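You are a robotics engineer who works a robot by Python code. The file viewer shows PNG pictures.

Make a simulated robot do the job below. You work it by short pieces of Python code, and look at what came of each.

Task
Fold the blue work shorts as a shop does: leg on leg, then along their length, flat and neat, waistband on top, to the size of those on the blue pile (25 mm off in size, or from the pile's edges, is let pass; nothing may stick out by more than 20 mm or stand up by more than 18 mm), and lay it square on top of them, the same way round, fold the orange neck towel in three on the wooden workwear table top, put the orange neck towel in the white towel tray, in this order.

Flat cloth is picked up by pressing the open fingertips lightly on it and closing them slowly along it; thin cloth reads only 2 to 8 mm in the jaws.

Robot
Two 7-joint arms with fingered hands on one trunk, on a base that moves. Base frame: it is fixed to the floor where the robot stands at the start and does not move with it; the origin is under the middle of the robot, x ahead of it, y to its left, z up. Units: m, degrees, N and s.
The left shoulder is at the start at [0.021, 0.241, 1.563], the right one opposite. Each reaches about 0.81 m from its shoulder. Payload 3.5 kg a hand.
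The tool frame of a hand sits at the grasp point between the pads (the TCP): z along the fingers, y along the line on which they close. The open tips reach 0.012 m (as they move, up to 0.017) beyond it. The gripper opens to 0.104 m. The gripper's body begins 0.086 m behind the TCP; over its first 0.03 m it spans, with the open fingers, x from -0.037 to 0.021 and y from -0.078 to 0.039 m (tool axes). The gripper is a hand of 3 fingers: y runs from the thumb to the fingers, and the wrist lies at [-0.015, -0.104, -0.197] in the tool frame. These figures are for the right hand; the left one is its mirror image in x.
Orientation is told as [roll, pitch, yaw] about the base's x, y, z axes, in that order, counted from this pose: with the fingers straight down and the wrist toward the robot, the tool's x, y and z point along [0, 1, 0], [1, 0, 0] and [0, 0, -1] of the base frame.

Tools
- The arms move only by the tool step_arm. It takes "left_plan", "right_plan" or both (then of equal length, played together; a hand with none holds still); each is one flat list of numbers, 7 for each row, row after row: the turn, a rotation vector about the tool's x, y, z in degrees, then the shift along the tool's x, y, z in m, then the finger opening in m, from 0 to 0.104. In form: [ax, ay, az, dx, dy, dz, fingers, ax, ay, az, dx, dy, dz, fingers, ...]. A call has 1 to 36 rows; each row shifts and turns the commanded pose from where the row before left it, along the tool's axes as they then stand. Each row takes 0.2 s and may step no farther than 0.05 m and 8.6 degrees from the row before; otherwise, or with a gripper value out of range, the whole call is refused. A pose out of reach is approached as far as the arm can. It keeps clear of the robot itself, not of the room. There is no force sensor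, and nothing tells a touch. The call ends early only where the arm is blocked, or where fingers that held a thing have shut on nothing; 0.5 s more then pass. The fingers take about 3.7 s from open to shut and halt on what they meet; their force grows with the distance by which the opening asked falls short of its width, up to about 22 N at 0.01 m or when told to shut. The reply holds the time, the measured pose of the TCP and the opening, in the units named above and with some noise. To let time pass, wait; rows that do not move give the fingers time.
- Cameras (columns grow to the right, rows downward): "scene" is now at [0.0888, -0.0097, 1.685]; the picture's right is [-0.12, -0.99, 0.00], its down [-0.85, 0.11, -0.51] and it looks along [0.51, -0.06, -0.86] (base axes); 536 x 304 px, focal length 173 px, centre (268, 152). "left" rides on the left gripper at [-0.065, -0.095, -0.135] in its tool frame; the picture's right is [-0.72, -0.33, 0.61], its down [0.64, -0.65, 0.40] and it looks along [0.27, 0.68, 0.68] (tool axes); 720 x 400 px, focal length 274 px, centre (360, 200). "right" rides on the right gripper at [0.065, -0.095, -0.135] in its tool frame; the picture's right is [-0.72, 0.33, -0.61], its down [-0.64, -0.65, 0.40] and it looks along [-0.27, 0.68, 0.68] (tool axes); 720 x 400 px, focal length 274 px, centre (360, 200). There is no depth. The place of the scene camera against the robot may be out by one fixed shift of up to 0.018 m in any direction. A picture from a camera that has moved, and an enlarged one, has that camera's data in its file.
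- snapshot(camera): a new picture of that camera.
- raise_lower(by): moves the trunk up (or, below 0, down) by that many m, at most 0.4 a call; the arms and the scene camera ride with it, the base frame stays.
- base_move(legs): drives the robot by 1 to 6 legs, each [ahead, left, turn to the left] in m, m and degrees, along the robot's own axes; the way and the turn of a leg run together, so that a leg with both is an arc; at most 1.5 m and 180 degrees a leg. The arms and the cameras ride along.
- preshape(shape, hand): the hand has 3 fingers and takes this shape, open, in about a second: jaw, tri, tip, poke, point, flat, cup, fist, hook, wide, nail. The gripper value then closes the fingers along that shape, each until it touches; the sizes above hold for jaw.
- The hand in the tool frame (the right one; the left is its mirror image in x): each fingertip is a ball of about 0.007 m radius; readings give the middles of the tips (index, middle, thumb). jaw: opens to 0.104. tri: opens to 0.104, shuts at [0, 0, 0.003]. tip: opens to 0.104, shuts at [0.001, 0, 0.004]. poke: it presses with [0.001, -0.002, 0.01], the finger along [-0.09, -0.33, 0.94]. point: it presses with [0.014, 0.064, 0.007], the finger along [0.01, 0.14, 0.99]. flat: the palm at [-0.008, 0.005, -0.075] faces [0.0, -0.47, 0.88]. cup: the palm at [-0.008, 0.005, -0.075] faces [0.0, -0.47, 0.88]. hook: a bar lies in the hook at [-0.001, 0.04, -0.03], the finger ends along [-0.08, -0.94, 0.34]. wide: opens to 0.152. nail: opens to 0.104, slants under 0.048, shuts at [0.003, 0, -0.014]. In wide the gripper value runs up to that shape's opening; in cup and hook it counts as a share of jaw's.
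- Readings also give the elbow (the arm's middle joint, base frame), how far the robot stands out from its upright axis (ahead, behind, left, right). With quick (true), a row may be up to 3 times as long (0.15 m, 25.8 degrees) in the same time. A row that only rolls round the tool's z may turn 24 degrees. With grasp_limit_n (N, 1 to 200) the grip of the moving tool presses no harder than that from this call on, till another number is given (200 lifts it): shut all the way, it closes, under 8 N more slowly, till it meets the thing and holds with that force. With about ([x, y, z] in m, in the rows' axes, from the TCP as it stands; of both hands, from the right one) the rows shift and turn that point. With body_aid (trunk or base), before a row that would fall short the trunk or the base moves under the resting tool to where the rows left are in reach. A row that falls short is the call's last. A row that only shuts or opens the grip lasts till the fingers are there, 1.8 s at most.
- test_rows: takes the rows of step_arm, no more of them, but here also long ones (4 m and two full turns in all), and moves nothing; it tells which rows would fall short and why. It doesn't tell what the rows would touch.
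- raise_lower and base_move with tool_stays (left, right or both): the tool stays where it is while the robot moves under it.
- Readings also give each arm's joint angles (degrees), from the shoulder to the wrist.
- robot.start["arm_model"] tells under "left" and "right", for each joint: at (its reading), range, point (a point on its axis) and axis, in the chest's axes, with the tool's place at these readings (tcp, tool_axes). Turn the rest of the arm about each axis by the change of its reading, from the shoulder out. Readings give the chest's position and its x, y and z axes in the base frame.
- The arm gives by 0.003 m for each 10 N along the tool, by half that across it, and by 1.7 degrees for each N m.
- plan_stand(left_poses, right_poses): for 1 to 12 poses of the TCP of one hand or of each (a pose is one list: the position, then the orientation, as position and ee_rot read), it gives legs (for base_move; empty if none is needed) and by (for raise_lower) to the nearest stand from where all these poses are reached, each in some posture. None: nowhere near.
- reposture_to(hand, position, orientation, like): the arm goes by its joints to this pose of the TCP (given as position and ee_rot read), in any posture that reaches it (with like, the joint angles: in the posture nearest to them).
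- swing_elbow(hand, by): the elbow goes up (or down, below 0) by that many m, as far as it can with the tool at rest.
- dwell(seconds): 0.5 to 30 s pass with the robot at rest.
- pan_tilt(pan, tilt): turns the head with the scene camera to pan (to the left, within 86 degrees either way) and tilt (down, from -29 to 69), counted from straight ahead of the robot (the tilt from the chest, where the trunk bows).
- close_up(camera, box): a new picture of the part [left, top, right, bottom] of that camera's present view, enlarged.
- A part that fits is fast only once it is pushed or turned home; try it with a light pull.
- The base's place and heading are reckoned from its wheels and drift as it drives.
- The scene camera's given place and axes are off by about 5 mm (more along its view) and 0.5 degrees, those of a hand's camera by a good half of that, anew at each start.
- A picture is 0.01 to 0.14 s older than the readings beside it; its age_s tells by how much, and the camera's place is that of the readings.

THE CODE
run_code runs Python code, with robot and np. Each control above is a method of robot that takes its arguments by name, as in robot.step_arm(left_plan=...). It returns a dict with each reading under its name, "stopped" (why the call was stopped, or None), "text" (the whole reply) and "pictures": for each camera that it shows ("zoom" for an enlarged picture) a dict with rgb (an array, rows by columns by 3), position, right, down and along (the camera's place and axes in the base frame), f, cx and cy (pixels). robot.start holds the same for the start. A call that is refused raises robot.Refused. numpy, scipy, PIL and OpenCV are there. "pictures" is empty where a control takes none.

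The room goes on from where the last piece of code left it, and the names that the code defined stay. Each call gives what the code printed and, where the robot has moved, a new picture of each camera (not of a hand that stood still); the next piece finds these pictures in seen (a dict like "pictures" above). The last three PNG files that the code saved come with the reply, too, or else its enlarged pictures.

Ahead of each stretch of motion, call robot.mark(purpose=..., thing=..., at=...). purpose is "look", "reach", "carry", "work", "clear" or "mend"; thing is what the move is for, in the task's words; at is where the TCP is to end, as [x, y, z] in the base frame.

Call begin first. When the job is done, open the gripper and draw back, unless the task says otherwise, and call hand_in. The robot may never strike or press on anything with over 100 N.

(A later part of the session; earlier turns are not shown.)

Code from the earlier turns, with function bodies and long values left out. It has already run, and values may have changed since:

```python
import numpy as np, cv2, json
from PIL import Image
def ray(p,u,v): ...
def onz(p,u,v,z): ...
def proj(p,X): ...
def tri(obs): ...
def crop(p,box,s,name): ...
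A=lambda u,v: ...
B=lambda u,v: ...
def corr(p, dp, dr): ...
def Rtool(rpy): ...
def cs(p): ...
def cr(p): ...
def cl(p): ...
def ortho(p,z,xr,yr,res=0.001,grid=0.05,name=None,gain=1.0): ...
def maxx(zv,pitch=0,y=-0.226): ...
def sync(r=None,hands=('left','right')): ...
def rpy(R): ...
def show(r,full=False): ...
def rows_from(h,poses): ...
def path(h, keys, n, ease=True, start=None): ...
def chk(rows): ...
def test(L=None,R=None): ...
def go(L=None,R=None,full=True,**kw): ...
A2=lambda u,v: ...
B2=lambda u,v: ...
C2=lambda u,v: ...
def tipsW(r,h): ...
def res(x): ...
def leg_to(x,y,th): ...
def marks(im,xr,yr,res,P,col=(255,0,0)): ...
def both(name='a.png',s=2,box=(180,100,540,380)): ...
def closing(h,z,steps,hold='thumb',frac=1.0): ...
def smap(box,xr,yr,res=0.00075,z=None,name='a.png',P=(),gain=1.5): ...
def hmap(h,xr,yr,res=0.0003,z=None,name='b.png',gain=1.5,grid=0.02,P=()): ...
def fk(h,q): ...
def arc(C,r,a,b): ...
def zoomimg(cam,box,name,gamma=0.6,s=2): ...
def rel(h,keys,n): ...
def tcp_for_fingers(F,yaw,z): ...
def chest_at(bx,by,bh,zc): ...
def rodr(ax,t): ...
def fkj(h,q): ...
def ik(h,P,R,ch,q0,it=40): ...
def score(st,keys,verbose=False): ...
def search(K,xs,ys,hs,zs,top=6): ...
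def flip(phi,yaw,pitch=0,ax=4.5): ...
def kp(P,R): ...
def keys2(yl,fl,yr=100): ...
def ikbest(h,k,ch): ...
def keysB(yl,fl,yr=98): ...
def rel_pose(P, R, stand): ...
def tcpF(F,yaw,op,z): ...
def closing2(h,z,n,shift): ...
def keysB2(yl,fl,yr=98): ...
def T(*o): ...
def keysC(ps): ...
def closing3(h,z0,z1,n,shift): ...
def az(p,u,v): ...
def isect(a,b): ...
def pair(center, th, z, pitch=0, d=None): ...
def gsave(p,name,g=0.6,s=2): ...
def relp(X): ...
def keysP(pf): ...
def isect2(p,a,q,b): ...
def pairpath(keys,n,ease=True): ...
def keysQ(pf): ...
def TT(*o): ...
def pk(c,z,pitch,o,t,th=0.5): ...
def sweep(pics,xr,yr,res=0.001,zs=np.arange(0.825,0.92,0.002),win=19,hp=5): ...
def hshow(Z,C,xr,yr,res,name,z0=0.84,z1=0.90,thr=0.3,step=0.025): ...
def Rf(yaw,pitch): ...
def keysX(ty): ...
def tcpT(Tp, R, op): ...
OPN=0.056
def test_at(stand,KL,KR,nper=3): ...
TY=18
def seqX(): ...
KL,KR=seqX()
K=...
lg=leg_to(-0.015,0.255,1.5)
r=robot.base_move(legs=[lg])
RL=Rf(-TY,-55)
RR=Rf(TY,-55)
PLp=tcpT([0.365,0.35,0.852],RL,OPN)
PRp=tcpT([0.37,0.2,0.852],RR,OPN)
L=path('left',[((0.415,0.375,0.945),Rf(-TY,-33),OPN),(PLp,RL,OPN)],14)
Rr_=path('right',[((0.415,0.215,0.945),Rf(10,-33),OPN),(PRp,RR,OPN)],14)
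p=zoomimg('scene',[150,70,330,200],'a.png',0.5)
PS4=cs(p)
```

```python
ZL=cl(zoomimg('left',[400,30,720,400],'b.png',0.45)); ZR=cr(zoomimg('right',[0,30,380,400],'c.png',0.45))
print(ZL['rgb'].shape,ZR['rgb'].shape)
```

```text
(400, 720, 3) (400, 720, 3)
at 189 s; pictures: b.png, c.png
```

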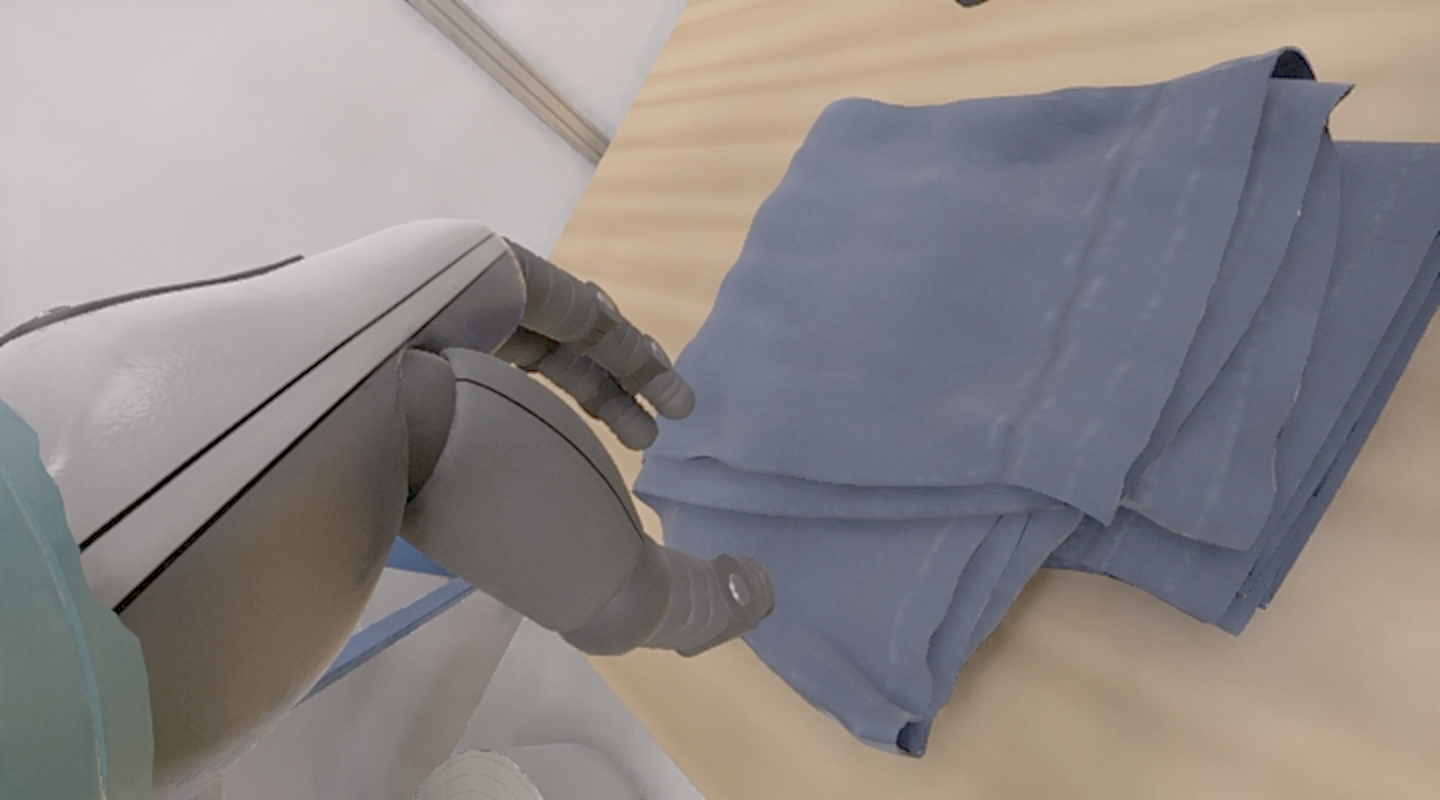

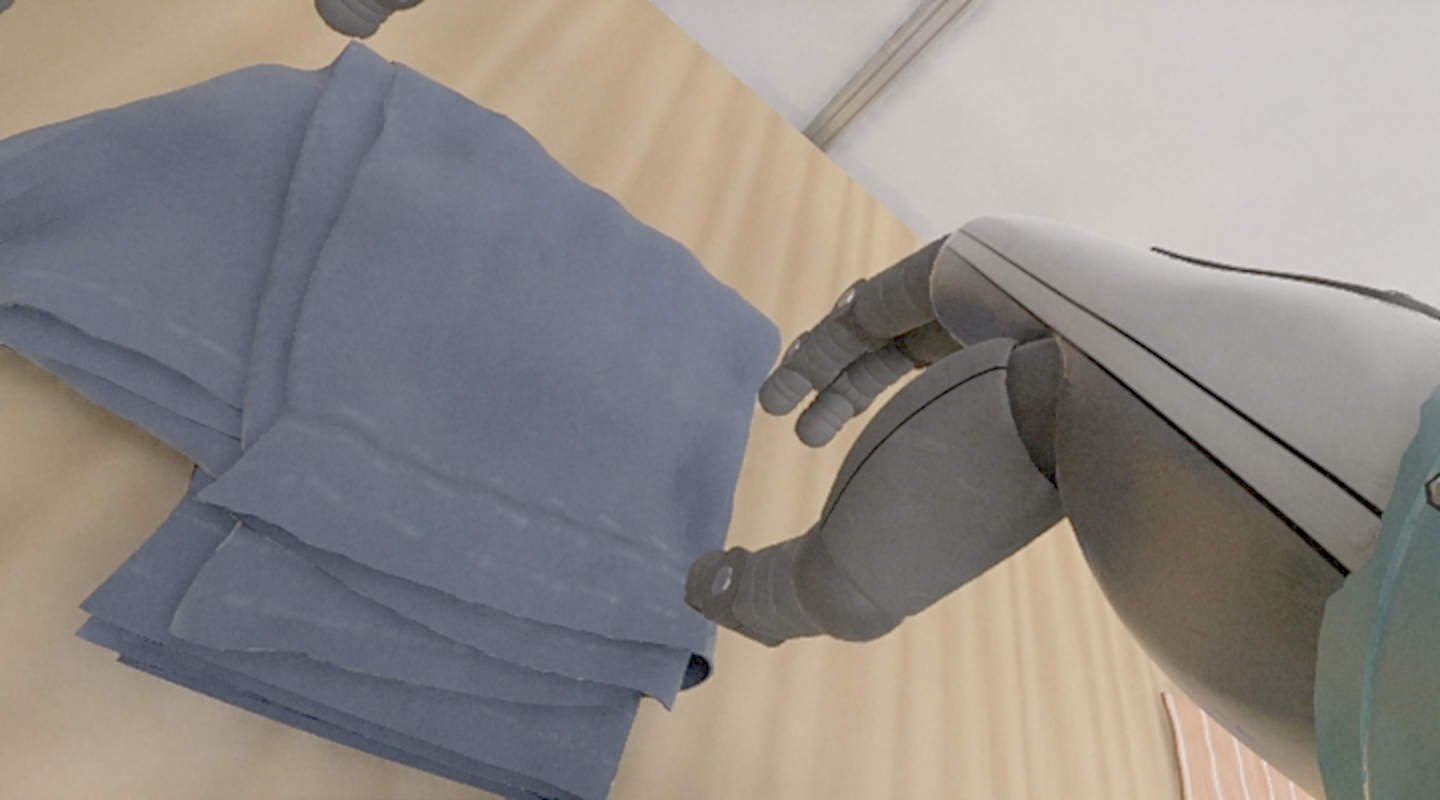

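```python
print('pile L',TT((ZL,1215,623),(ZR,80,607),(PS4,438,432)))
print('top L',TT((ZL,1108,526),(ZR,195,498),(PS4,439,366)))
print('low L',TT((ZL,1246,549),(ZR,170,633),(PS4,469,418)))
print('BC R',TT((ZL,1354,86),(ZR,669,708),(PS4,690,347)))
print('loop top',TT((ZL,1283,50),(ZR,693,653),(PS4,685,312)))
print('hem corner',TT((ZL,921,756),(PS4,305,376)))
print('hem corner top',TT((ZL,912,718),(PS4,302,354)))
print('foldL2',TT((ZL,633,490),(ZR,355,42),(PS4,333,180)))
print('foldR',TT((ZL,840,100),(ZR,778,335)))
print('C mid',TT((ZL,1278,450),(ZR,290,650),(PS4,505,400)))
print('pile R side',onz(ZL,1340/2,142/2,0.838),onz(ZR,637/2,700/2,0.838),onz(PS4,693/2,410/2,0.838))
r=go(L,Rr_)
pl=robot.snapshot(camera='left')['pictures']['left']; pr_=robot.snapshot(camera='right')['pictures']['right']
gsave(pl,'b.png',0.5); gsave(pr_,'c.png',0.5); HL=cl(pl); HR=cr(pr_)
```

```text
pile L ([0.3987, 0.3831, 0.8386], [[-1.2, -0.5], [0.8, 1.5], [-0.6, 0.0]])
top L ([0.4305, 0.3743, 0.8782], [[-1.3, -0.5], [1.3, 2.1], [-0.9, -0.0]])
low L ([0.4004, 0.3579, 0.8517], [[-0.5, -0.5], [1.5, 0.6], [-0.7, 0.2]])
BC R ([0.4352, 0.1926, 0.8656], [[-1.6, 0.9], [1.0, 1.0], [-0.3, 0.1]])
loop top ([0.4542, 0.1957, 0.8842], [[-2.2, 4.6], [4.9, 2.2], [-1.3, 0.1]])
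hem corner ([0.4478, 0.4796, 0.8536], [[0.2, -1.7], [-0.8, 0.3]])
hem corner top ([0.4477, 0.4666, 0.8844], [[-0.2, 3.5], [1.5, -0.6]])
foldL2 ([0.6417, 0.4762, 0.8605], [[-0.0, -0.2], [-0.2, 1.3], [-0.5, -0.6]])
foldR ([0.6387, 0.2143, 0.8838], [[-0.4, -0.3], [-0.3, 0.4]])
C mid ([0.4052, 0.3281, 0.8659], [[-1.8, 0.1], [-1.5, 1.8], [0.3, -0.4]])
pile R side [0.43437105 0.19440156 0.838     ] [0.43849495 0.19656604 0.838     ] [0.39731175 0.19376082 0.838     ]
t 192.1 stopped None
  left [0.3819, 0.3446, 0.8825] [0.4, -54.8, -18.5] open 0.0547 elbow [0.051, 0.659, 1.006] q [8.0, 36.9, -65.5, 108.2, -88.0, -47.8, 110.9]
     tips [[-0.0064, 0.0349, 0.0032], [0.0114, 0.0354, 0.0038], [-0.0004, -0.0344, 0.003]] cmd [0.3823 0.3444 0.8832]
  right [0.3868, 0.2056, 0.8835] [0.4, -54.9, 17.8] open 0.055 elbow [0.239, -0.103, 1.066] q [52.8, 29.3, -123.2, 107.0, -61.5, -90.9, 118.9]
     tips [[0.0061, 0.0351, 0.0041], [-0.0111, 0.0347, 0.0031], [0.0003, -0.0361, 0.0029]] cmd [0.3873 0.2056 0.8832]
  base [-0.0105, 0.2537, 1.5] out [0.44, 0.24, 0.47, 0.44] chest [0.0165, 0.2578, 1.264] [0.996, 0.0263, -0.0856] travel [-0.358, 0.396]
at 192 s; pictures: scene, right, left, b.png, c.png
```

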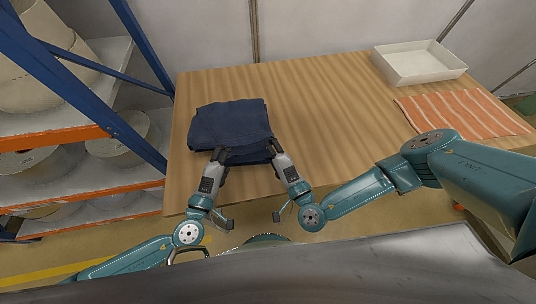

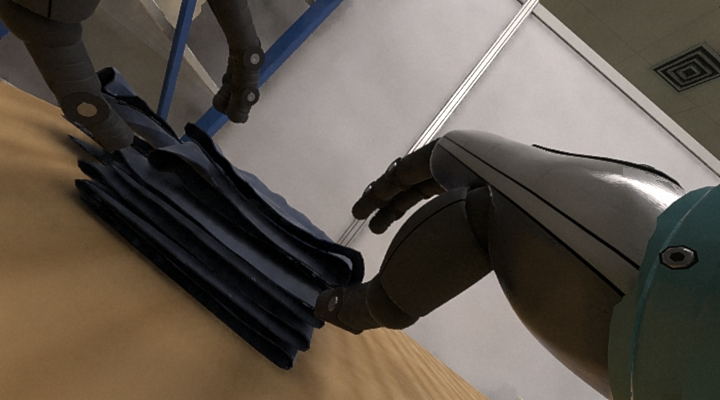

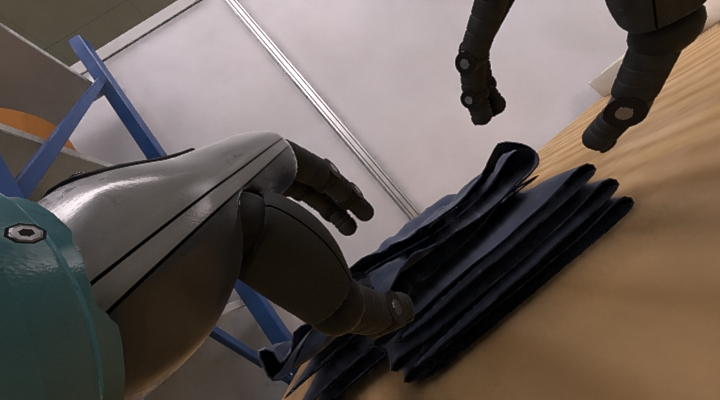

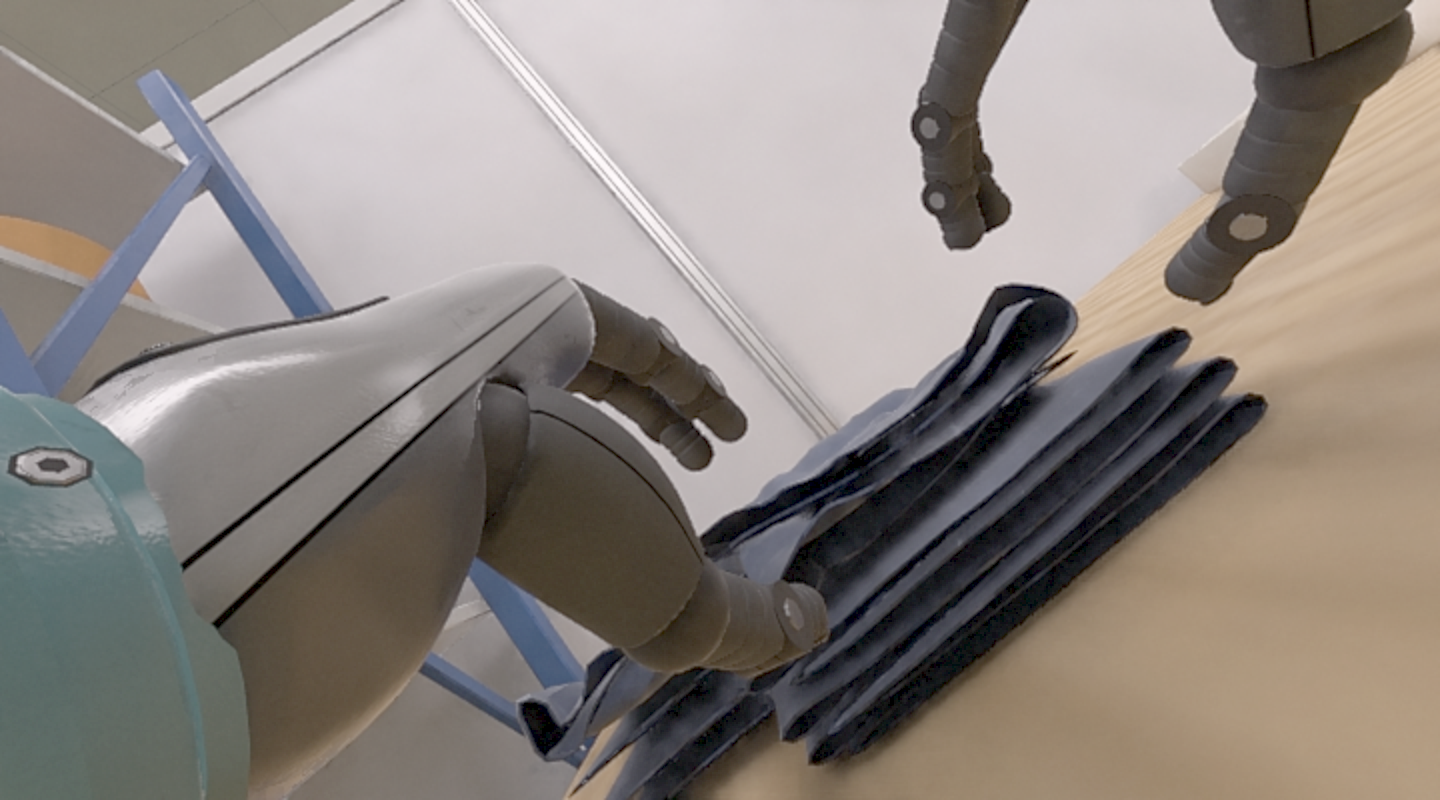

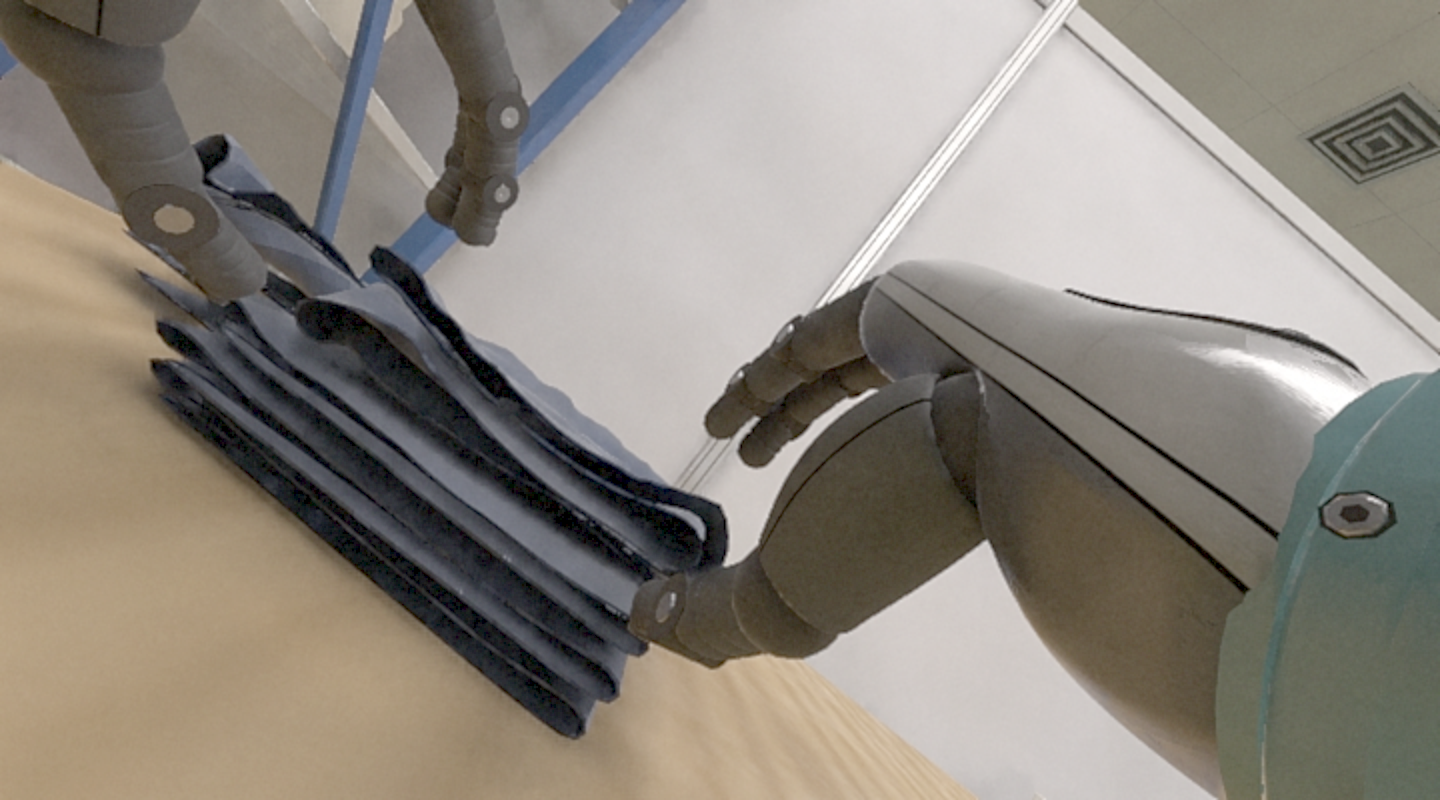

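```python
def front(p,x,yr,zr,res=0.00025,gamma=0.45,P=()):
    ys=np.arange(yr[1],yr[0],-res); zs=np.arange(zr[1],zr[0],-res); Y,Z=np.meshgrid(ys,zs); X=x(Y) if callable(x) else np.full_like(Y,x)
    uv=proj(p,np.stack([X,Y,Z],-1)).astype(np.float32)-0.5
    im=cv2.remap(p['rgb'],uv[...,0],uv[...,1],cv2.INTER_CUBIC); im=(255*(im/255.)**gamma).clip(0,255).astype(np.uint8); ov=im.copy()
    for z in np.arange(np.ceil(zr[0]/0.01)*0.01,zr[1],0.01):
        i=int(round((zr[1]-z)/res)); cv2.line(ov,(0,i),(im.shape[1],i),(255,255,0),1); cv2.putText(im,'%.2f'%z,(2,i-2),0,0.4,(255,0,0),1); cv2.putText(ov,'%.2f'%z,(2,i-2),0,0.4,(255,0,0),1)
    for y in np.arange(np.ceil(yr[0]/0.02)*0.02,yr[1],0.02):
        j=int(round((yr[1]-y)/res)); cv2.line(ov,(j,0),(j,im.shape[0]),(255,255,0),1); cv2.putText(im,'%.2f'%y,(j+2,12),0,0.4,(255,0,0),1); cv2.putText(ov,'%.2f'%y,(j+2,12),0,0.4,(255,0,0),1)
    return cv2.addWeighted(im,0.85,ov,0.15,0)
FL=cl(robot.close_up(camera='left',box=[340,130,640,350])['pictures']['zoom']); FR=cr(robot.close_up(camera='right',box=[90,100,390,340])['pictures']['zoom'])
xe=lambda Y: 0.402+np.clip(0.36-Y,0,1)**2*1.25
Image.fromarray(np.vstack([front(FL,xe,(0.16,0.42),(0.82,0.90),0.0002),front(FR,xe,(0.16,0.42),(0.82,0.90),0.0002)])).save('a.png')
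print(FL['position'],FR['position'])
gsave(FL,'b.png',0.4); gsave(FR,'c.png',0.4)
```

```text
[0.20596489 0.33584521 0.88416186] [0.20973119 0.21595588 0.88182953]
at 192 s; pictures: a.png, b.png, c.png
```

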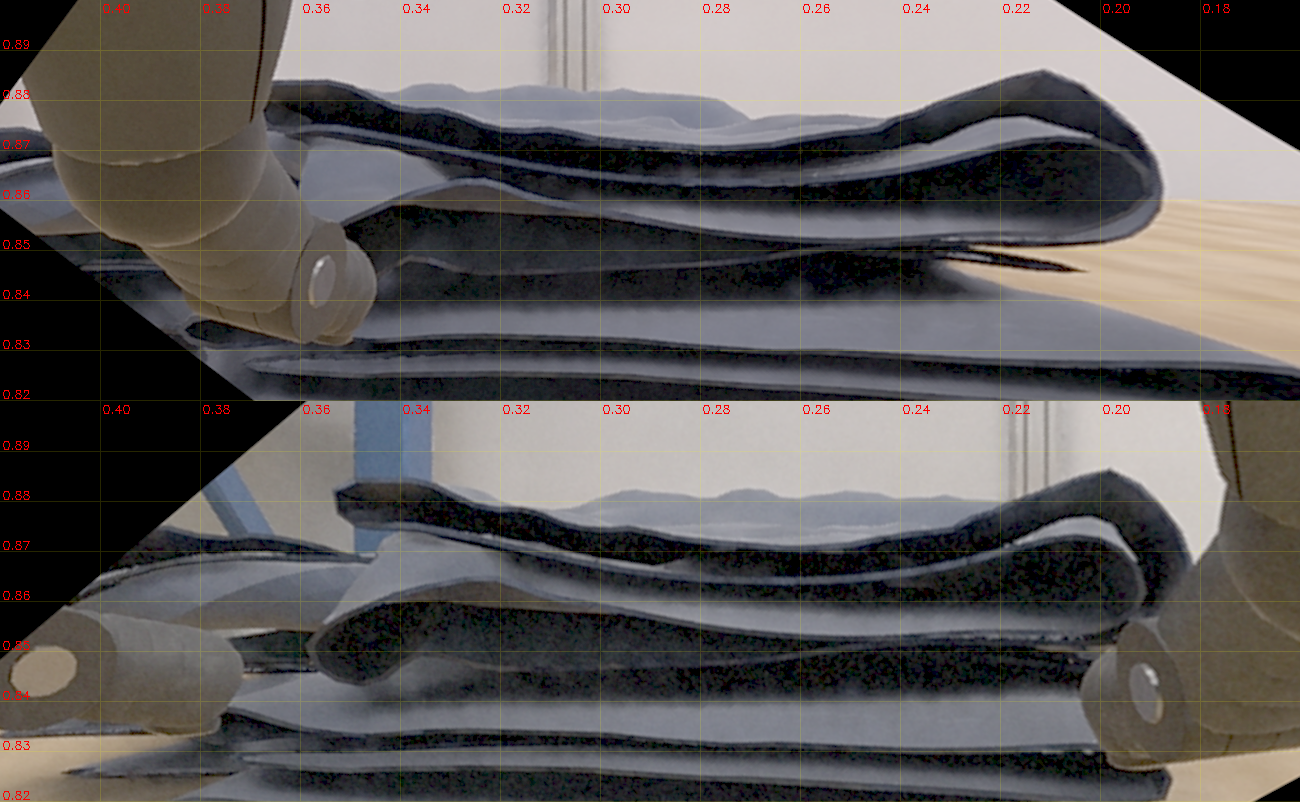

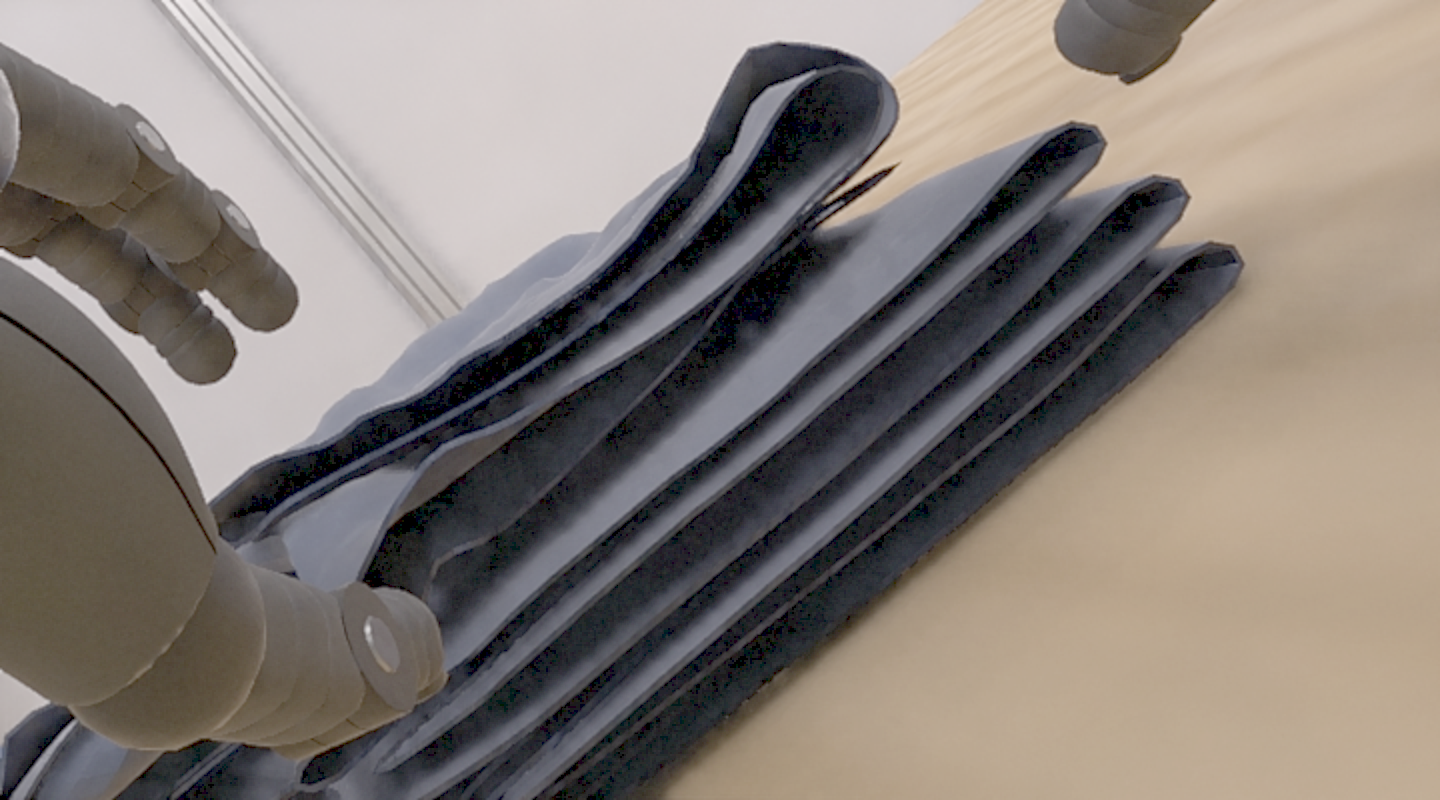

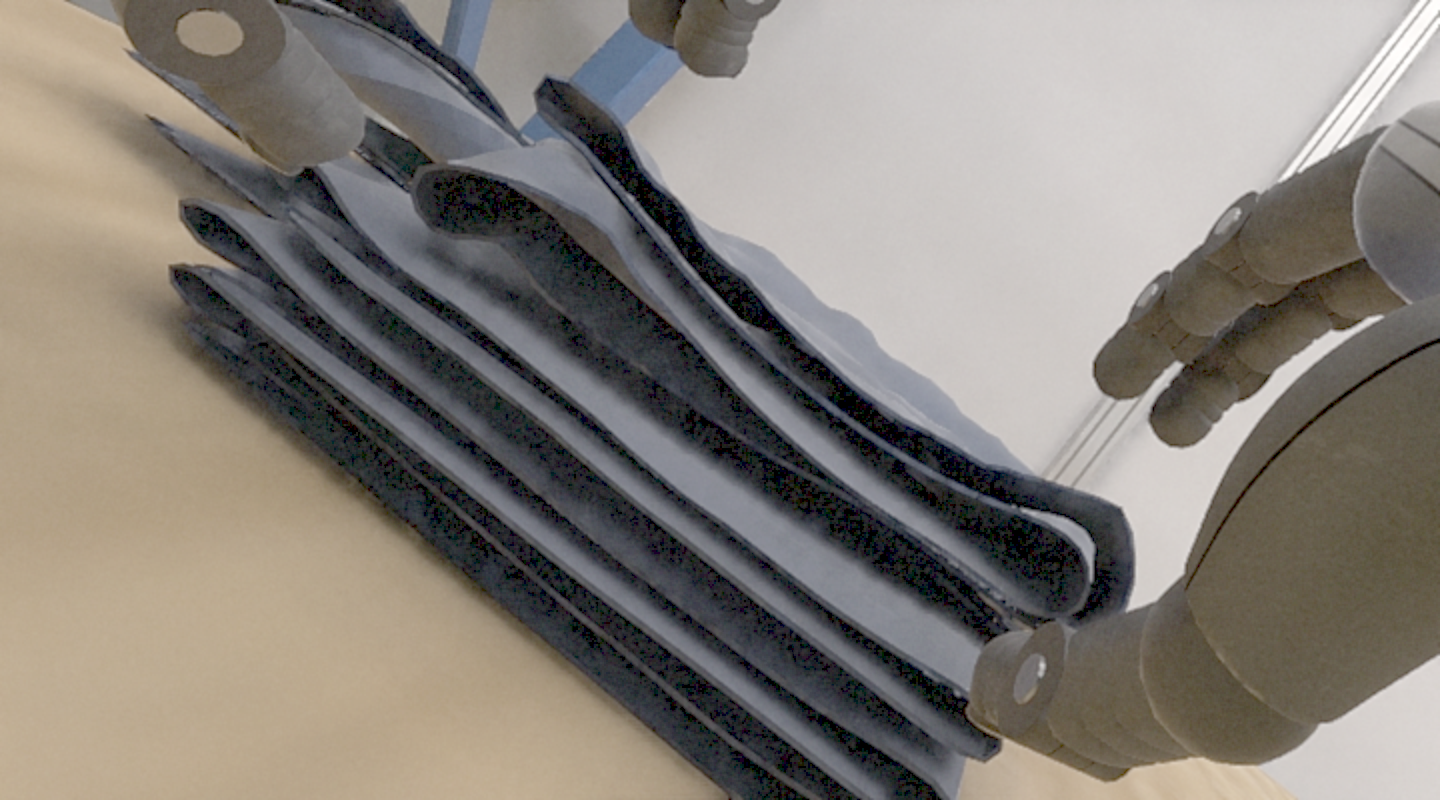

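```python
TY=22; RL=Rf(-TY,-55); RR=Rf(TY,-55)
L=path('left',[(tcpT([0.387,0.332,0.8435],RL,OPN),RL,OPN),(tcpT([0.41,0.328,0.8432],RL,OPN),RL,OPN),(tcpT([0.432,0.325,0.8445],RL,OPN),RL,OPN)],10)
Rr_=path('right',[(tcpT([0.39,0.207,0.848],RR,OPN),RR,OPN),(tcpT([0.42,0.212,0.8465],RR,OPN),RR,OPN)],10)
test(L,Rr_)
r=go(L,Rr_)
FL2=cl(robot.close_up(camera='left',box=[330,60,690,370])['pictures']['zoom']); FR2=cr(robot.close_up(camera='right',box=[30,60,400,370])['pictures']['zoom'])
Image.fromarray(np.vstack([front(FL2,0.44,(0.15,0.41),(0.82,0.90),0.0002),front(FR2,0.44,(0.15,0.41),(0.82,0.90),0.0002)])).save('a.png')
gsave(FL2,'b.png',0.4); gsave(FR2,'c.png',0.4); print(FL2['position'],FR2['position'])
```

```text
L (10, np.float64(1.22), np.float64(0.0102))
R (10, np.float64(1.13), np.float64(0.0067))
every row is in reach
left fingertips at the last pose, as now bent (base frame): [[0.469, 0.303, 0.902], [0.475, 0.319, 0.902], [0.433, 0.324, 0.845]]
right fingertips at the last pose, as now bent (base frame): [[0.457, 0.233, 0.904], [0.463, 0.217, 0.904], [0.42, 0.212, 0.846]]
t 195.3 stopped None
  left [0.4492, 0.3178, 0.8756] [0.4, -54.8, -22.1] open 0.0554 elbow [0.099, 0.63, 0.999] q [17.5, 30.2, -64.4, 96.6, -86.6, -39.0, 115.5]
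     tips [[-0.0064, 0.0349, 0.0032], [0.0114, 0.0354, 0.0038], [-0.0006, -0.0361, 0.002]] cmd [0.4489 0.3182 0.8757]
  right [0.4368, 0.2182, 0.8776] [0.3, -54.9, 21.6] open 0.0554 elbow [0.257, -0.095, 1.081] q [57.3, 27.7, -121.9, 99.3, -59.0, -81.4, 125.4]
     tips [[0.0061, 0.0351, 0.0041], [-0.0111, 0.0347, 0.0031], [0.0003, -0.0361, 0.0029]] cmd [0.4369 0.2188 0.8777]
  base [-0.0105, 0.2537, 1.5] out [0.5, 0.24, 0.44, 0.43] chest [0.0162, 0.2577, 1.2646] [0.996, 0.0262, -0.0851] travel [-0.358, 0.396]
[0.27291133 0.32039452 0.87706171] [0.25946772 0.21740549 0.87593012]
at 195 s; pictures: scene, right, left, a.png, b.png, c.png
```

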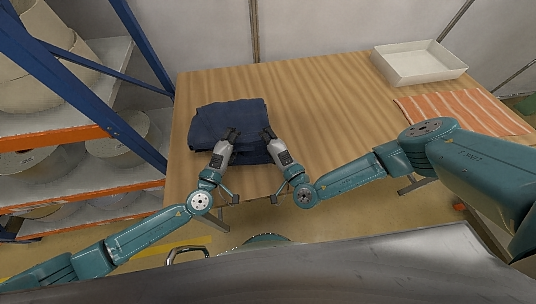

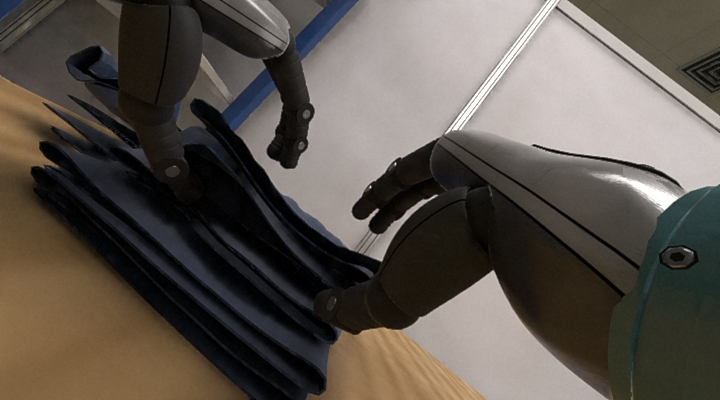

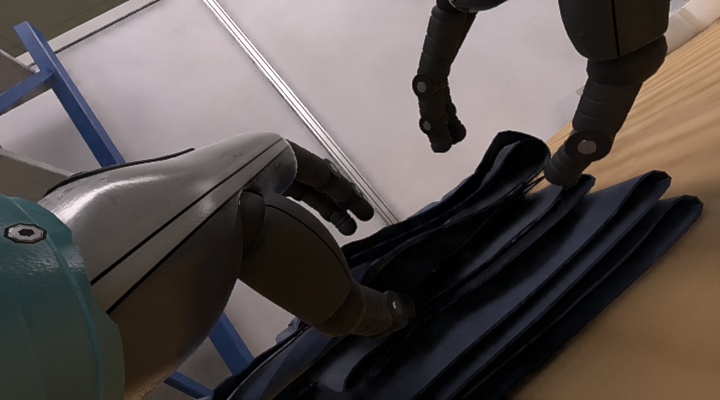

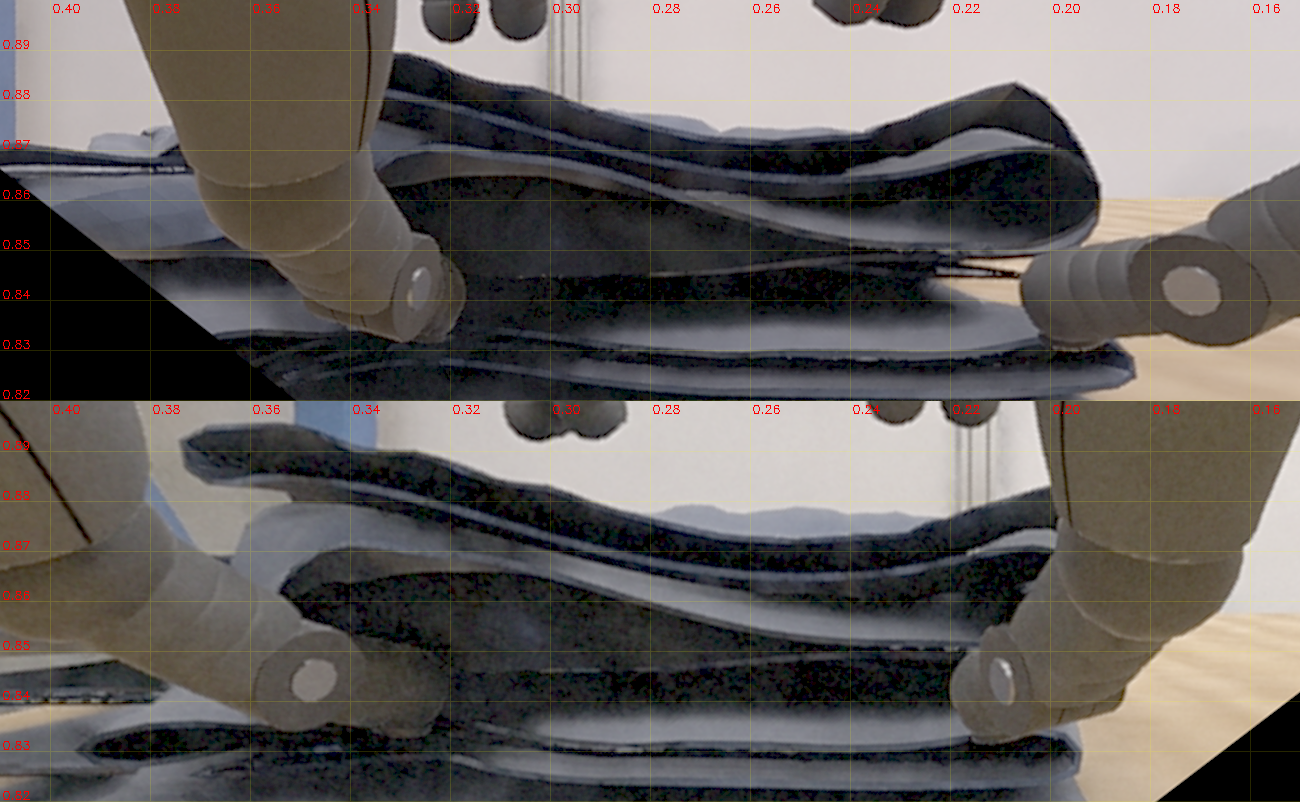

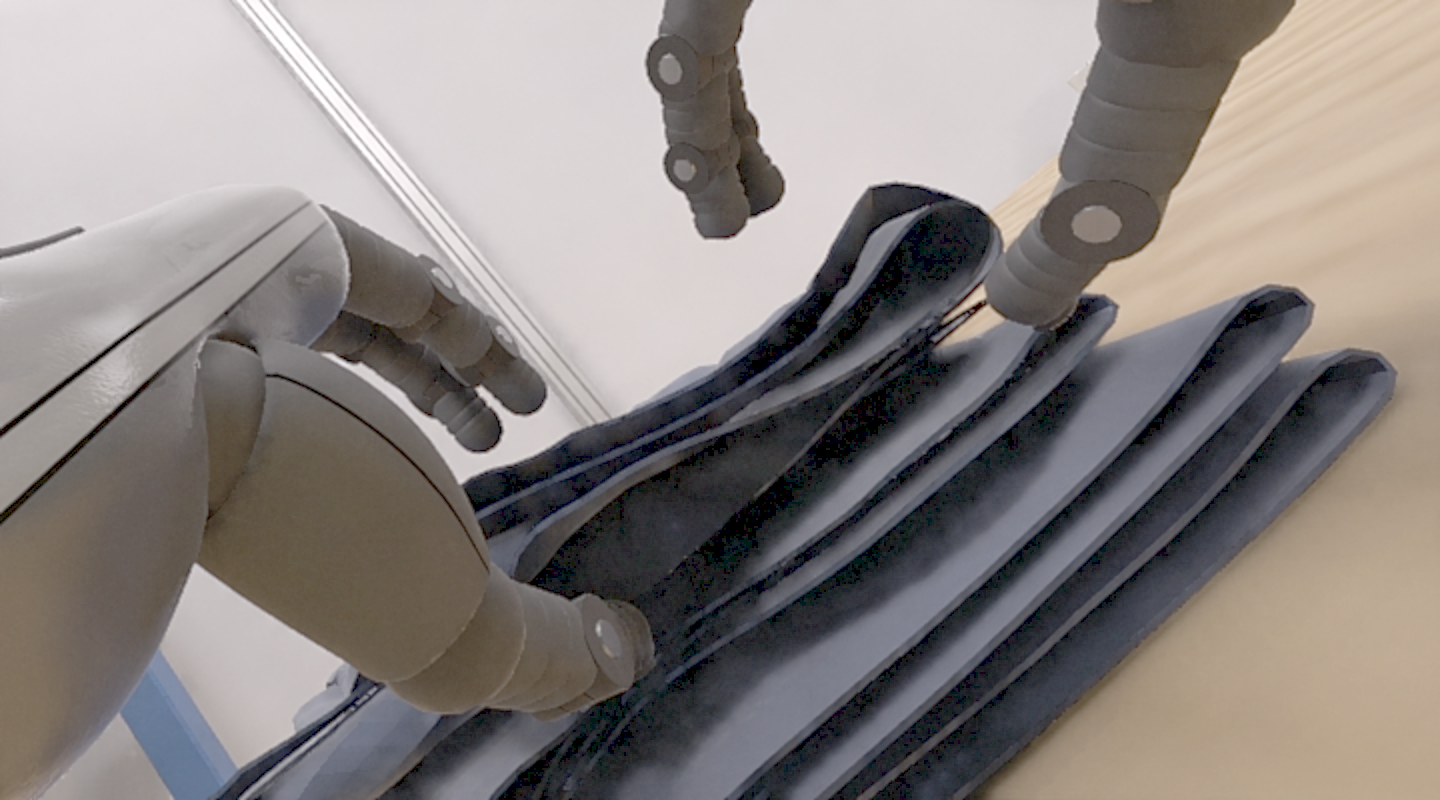

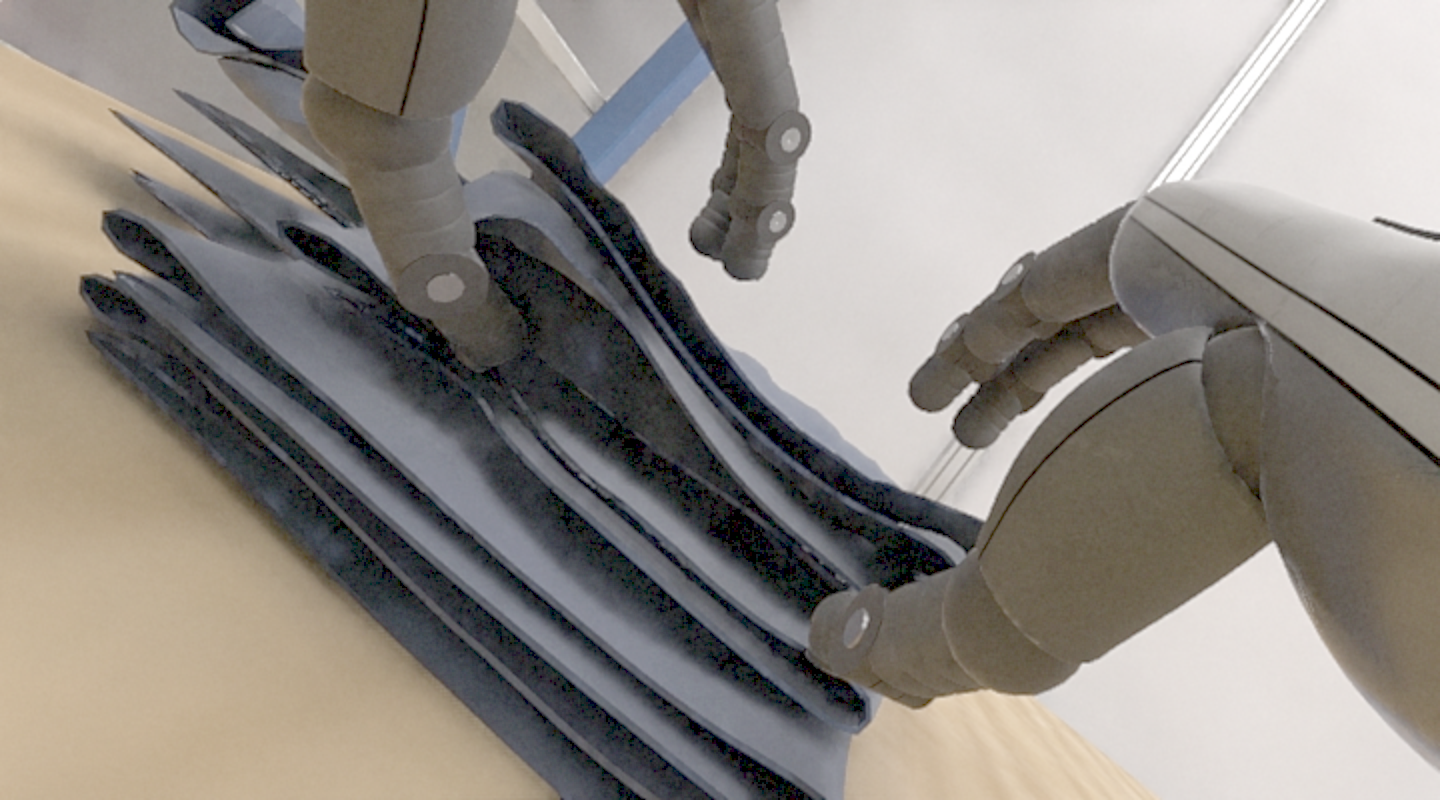

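```python
p=zoomimg('scene',[165,85,305,185],'a.png',0.5); PS5=cs(p)
xr=(0.33,0.72); yr=(0.12,0.56)
Image.fromarray(np.hstack([ortho(PS4,0.85,xr,yr,0.0006,0.05,None,1.8),ortho(PS5,0.85,xr,yr,0.0006,0.05,None,1.8)])).save('b.png')
print('top piece waist R',TT((FL2,1113,312),(FR2,862,725)))
print('2nd R',TT((FL2,1310,305),))
print('top piece waist L',onz(FR2,280/2,228/2,0.836), 'earlier',onz(FR,305/2,175/2,0.8386))
print('loop top',TT((FL2,868,188),(FL,750,50)))
```

```text
top piece waist R ([0.4258, 0.1967, 0.8303], [[-2.8, -2.2], [-2.2, 2.7]])
2nd R ([0.2818, 0.3112, 0.8728], [[0.0, -0.0]])
top piece waist L [0.41407128 0.36764202 0.836     ] earlier [0.3909909  0.36576998 0.8386    ]
loop top ([0.4606, 0.1938, 0.8852], [[-1.3, -0.7], [1.5, 0.8]])
at 195 s; pictures: a.png, b.png
```

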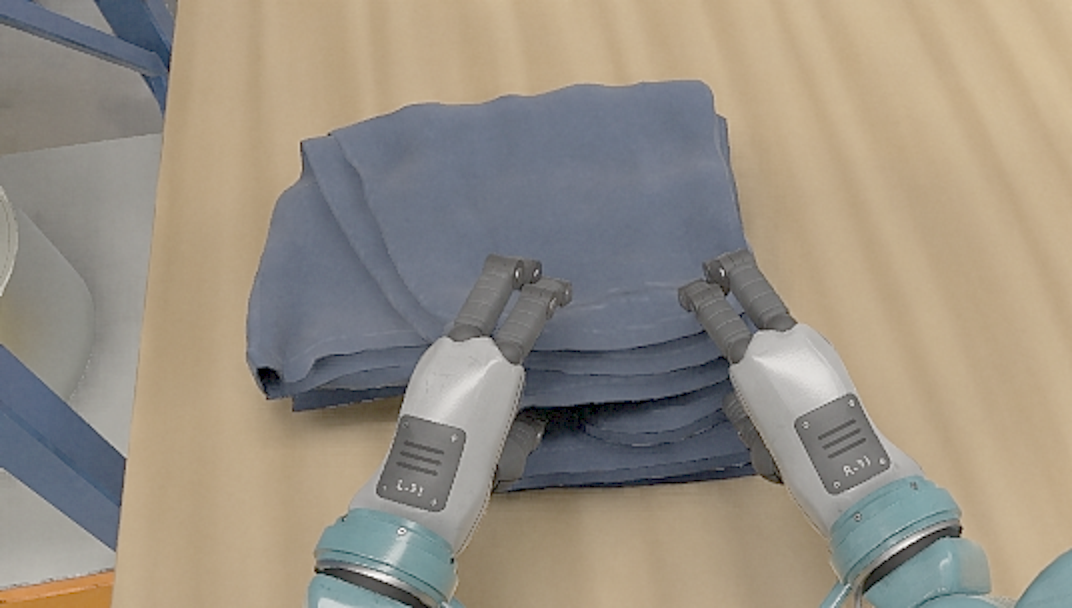

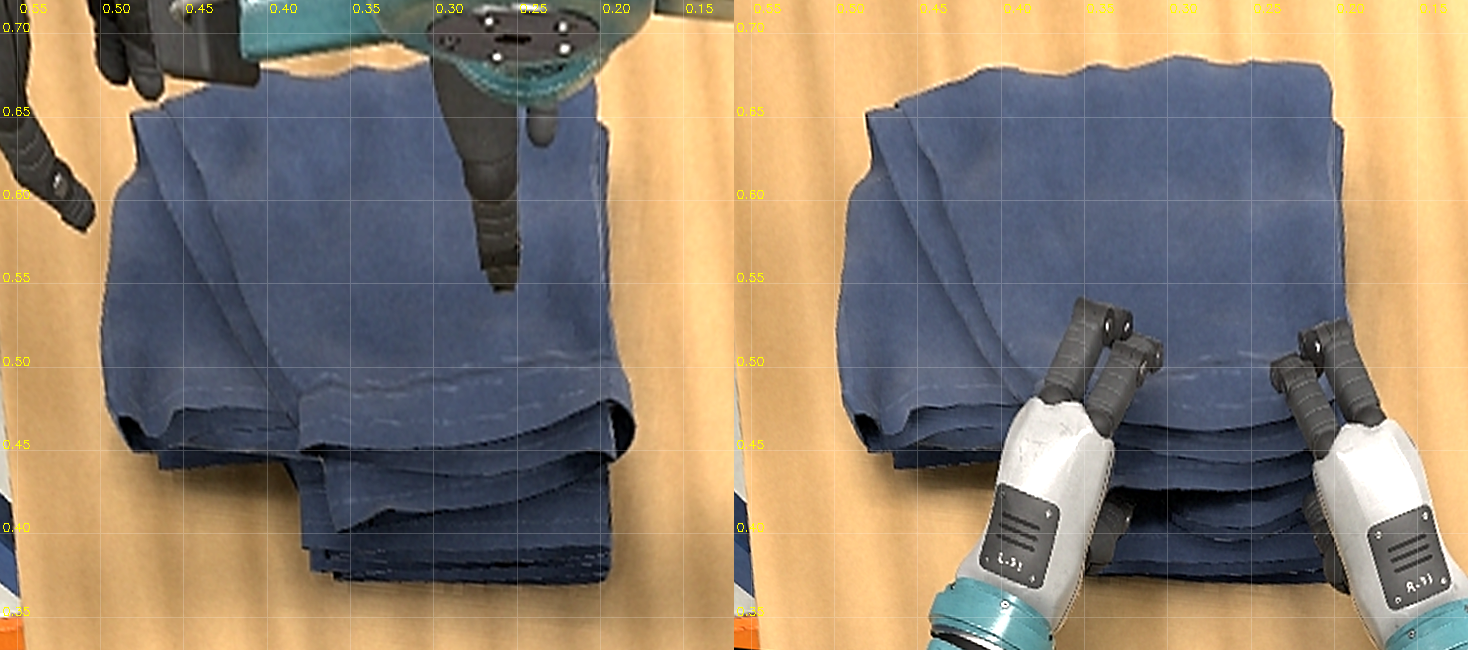

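```python
L=path('left',[(tcpT([0.432,0.325,0.858],RL,OPN),RL,OPN)],5)
Rr_=path('right',[(tcpT([0.40,0.212,0.848],RR,OPN),RR,OPN),(tcpT([0.385,0.212,0.853],RR,OPN),RR,OPN)],5)
r=go(L,Rr_)
def edge_views(x=0.44):
    global FL2,FR2
    FL2=cl(robot.close_up(camera='left',box=[330,60,690,370])['pictures']['zoom']); FR2=cr(robot.close_up(camera='right',box=[30,60,400,370])['pictures']['zoom'])
    gsave(FL2,'b.png',0.4); gsave(FR2,'c.png',0.4)
edge_views()
p=zoomimg('scene',[195,115,285,180],'a.png',0.45); PS5=cs(p)
```

```text
t 196.8 stopped None
  left [0.4492, 0.3182, 0.8883] [0.4, -54.8, -22.1] open 0.0553 elbow [0.097, 0.634, 1.0] q [17.2, 31.0, -63.4, 99.7, -83.5, -38.4, 111.8]
     tips [[-0.0064, 0.0349, 0.0032], [0.0114, 0.0354, 0.0038], [-0.0006, -0.0361, 0.002]] cmd [0.4489 0.3182 0.8892]
  right [0.4021, 0.2184, 0.8842] [0.3, -54.9, 21.6] open 0.0552 elbow [0.246, -0.102, 1.074] q [54.7, 29.1, -122.4, 105.0, -61.4, -85.2, 120.9]
     tips [[0.0061, 0.0351, 0.0041], [-0.0111, 0.0347, 0.0031], [0.0003, -0.0361, 0.0029]] cmd [0.4019 0.2188 0.8842]
  base [-0.0105, 0.2537, 1.5] out [0.5, 0.24, 0.45, 0.44] chest [0.0163, 0.2578, 1.2646] [0.996, 0.0262, -0.0852] travel [-0.358, 0.396]
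at 197 s; pictures: scene, right, left, b.png, c.png, a.png
```

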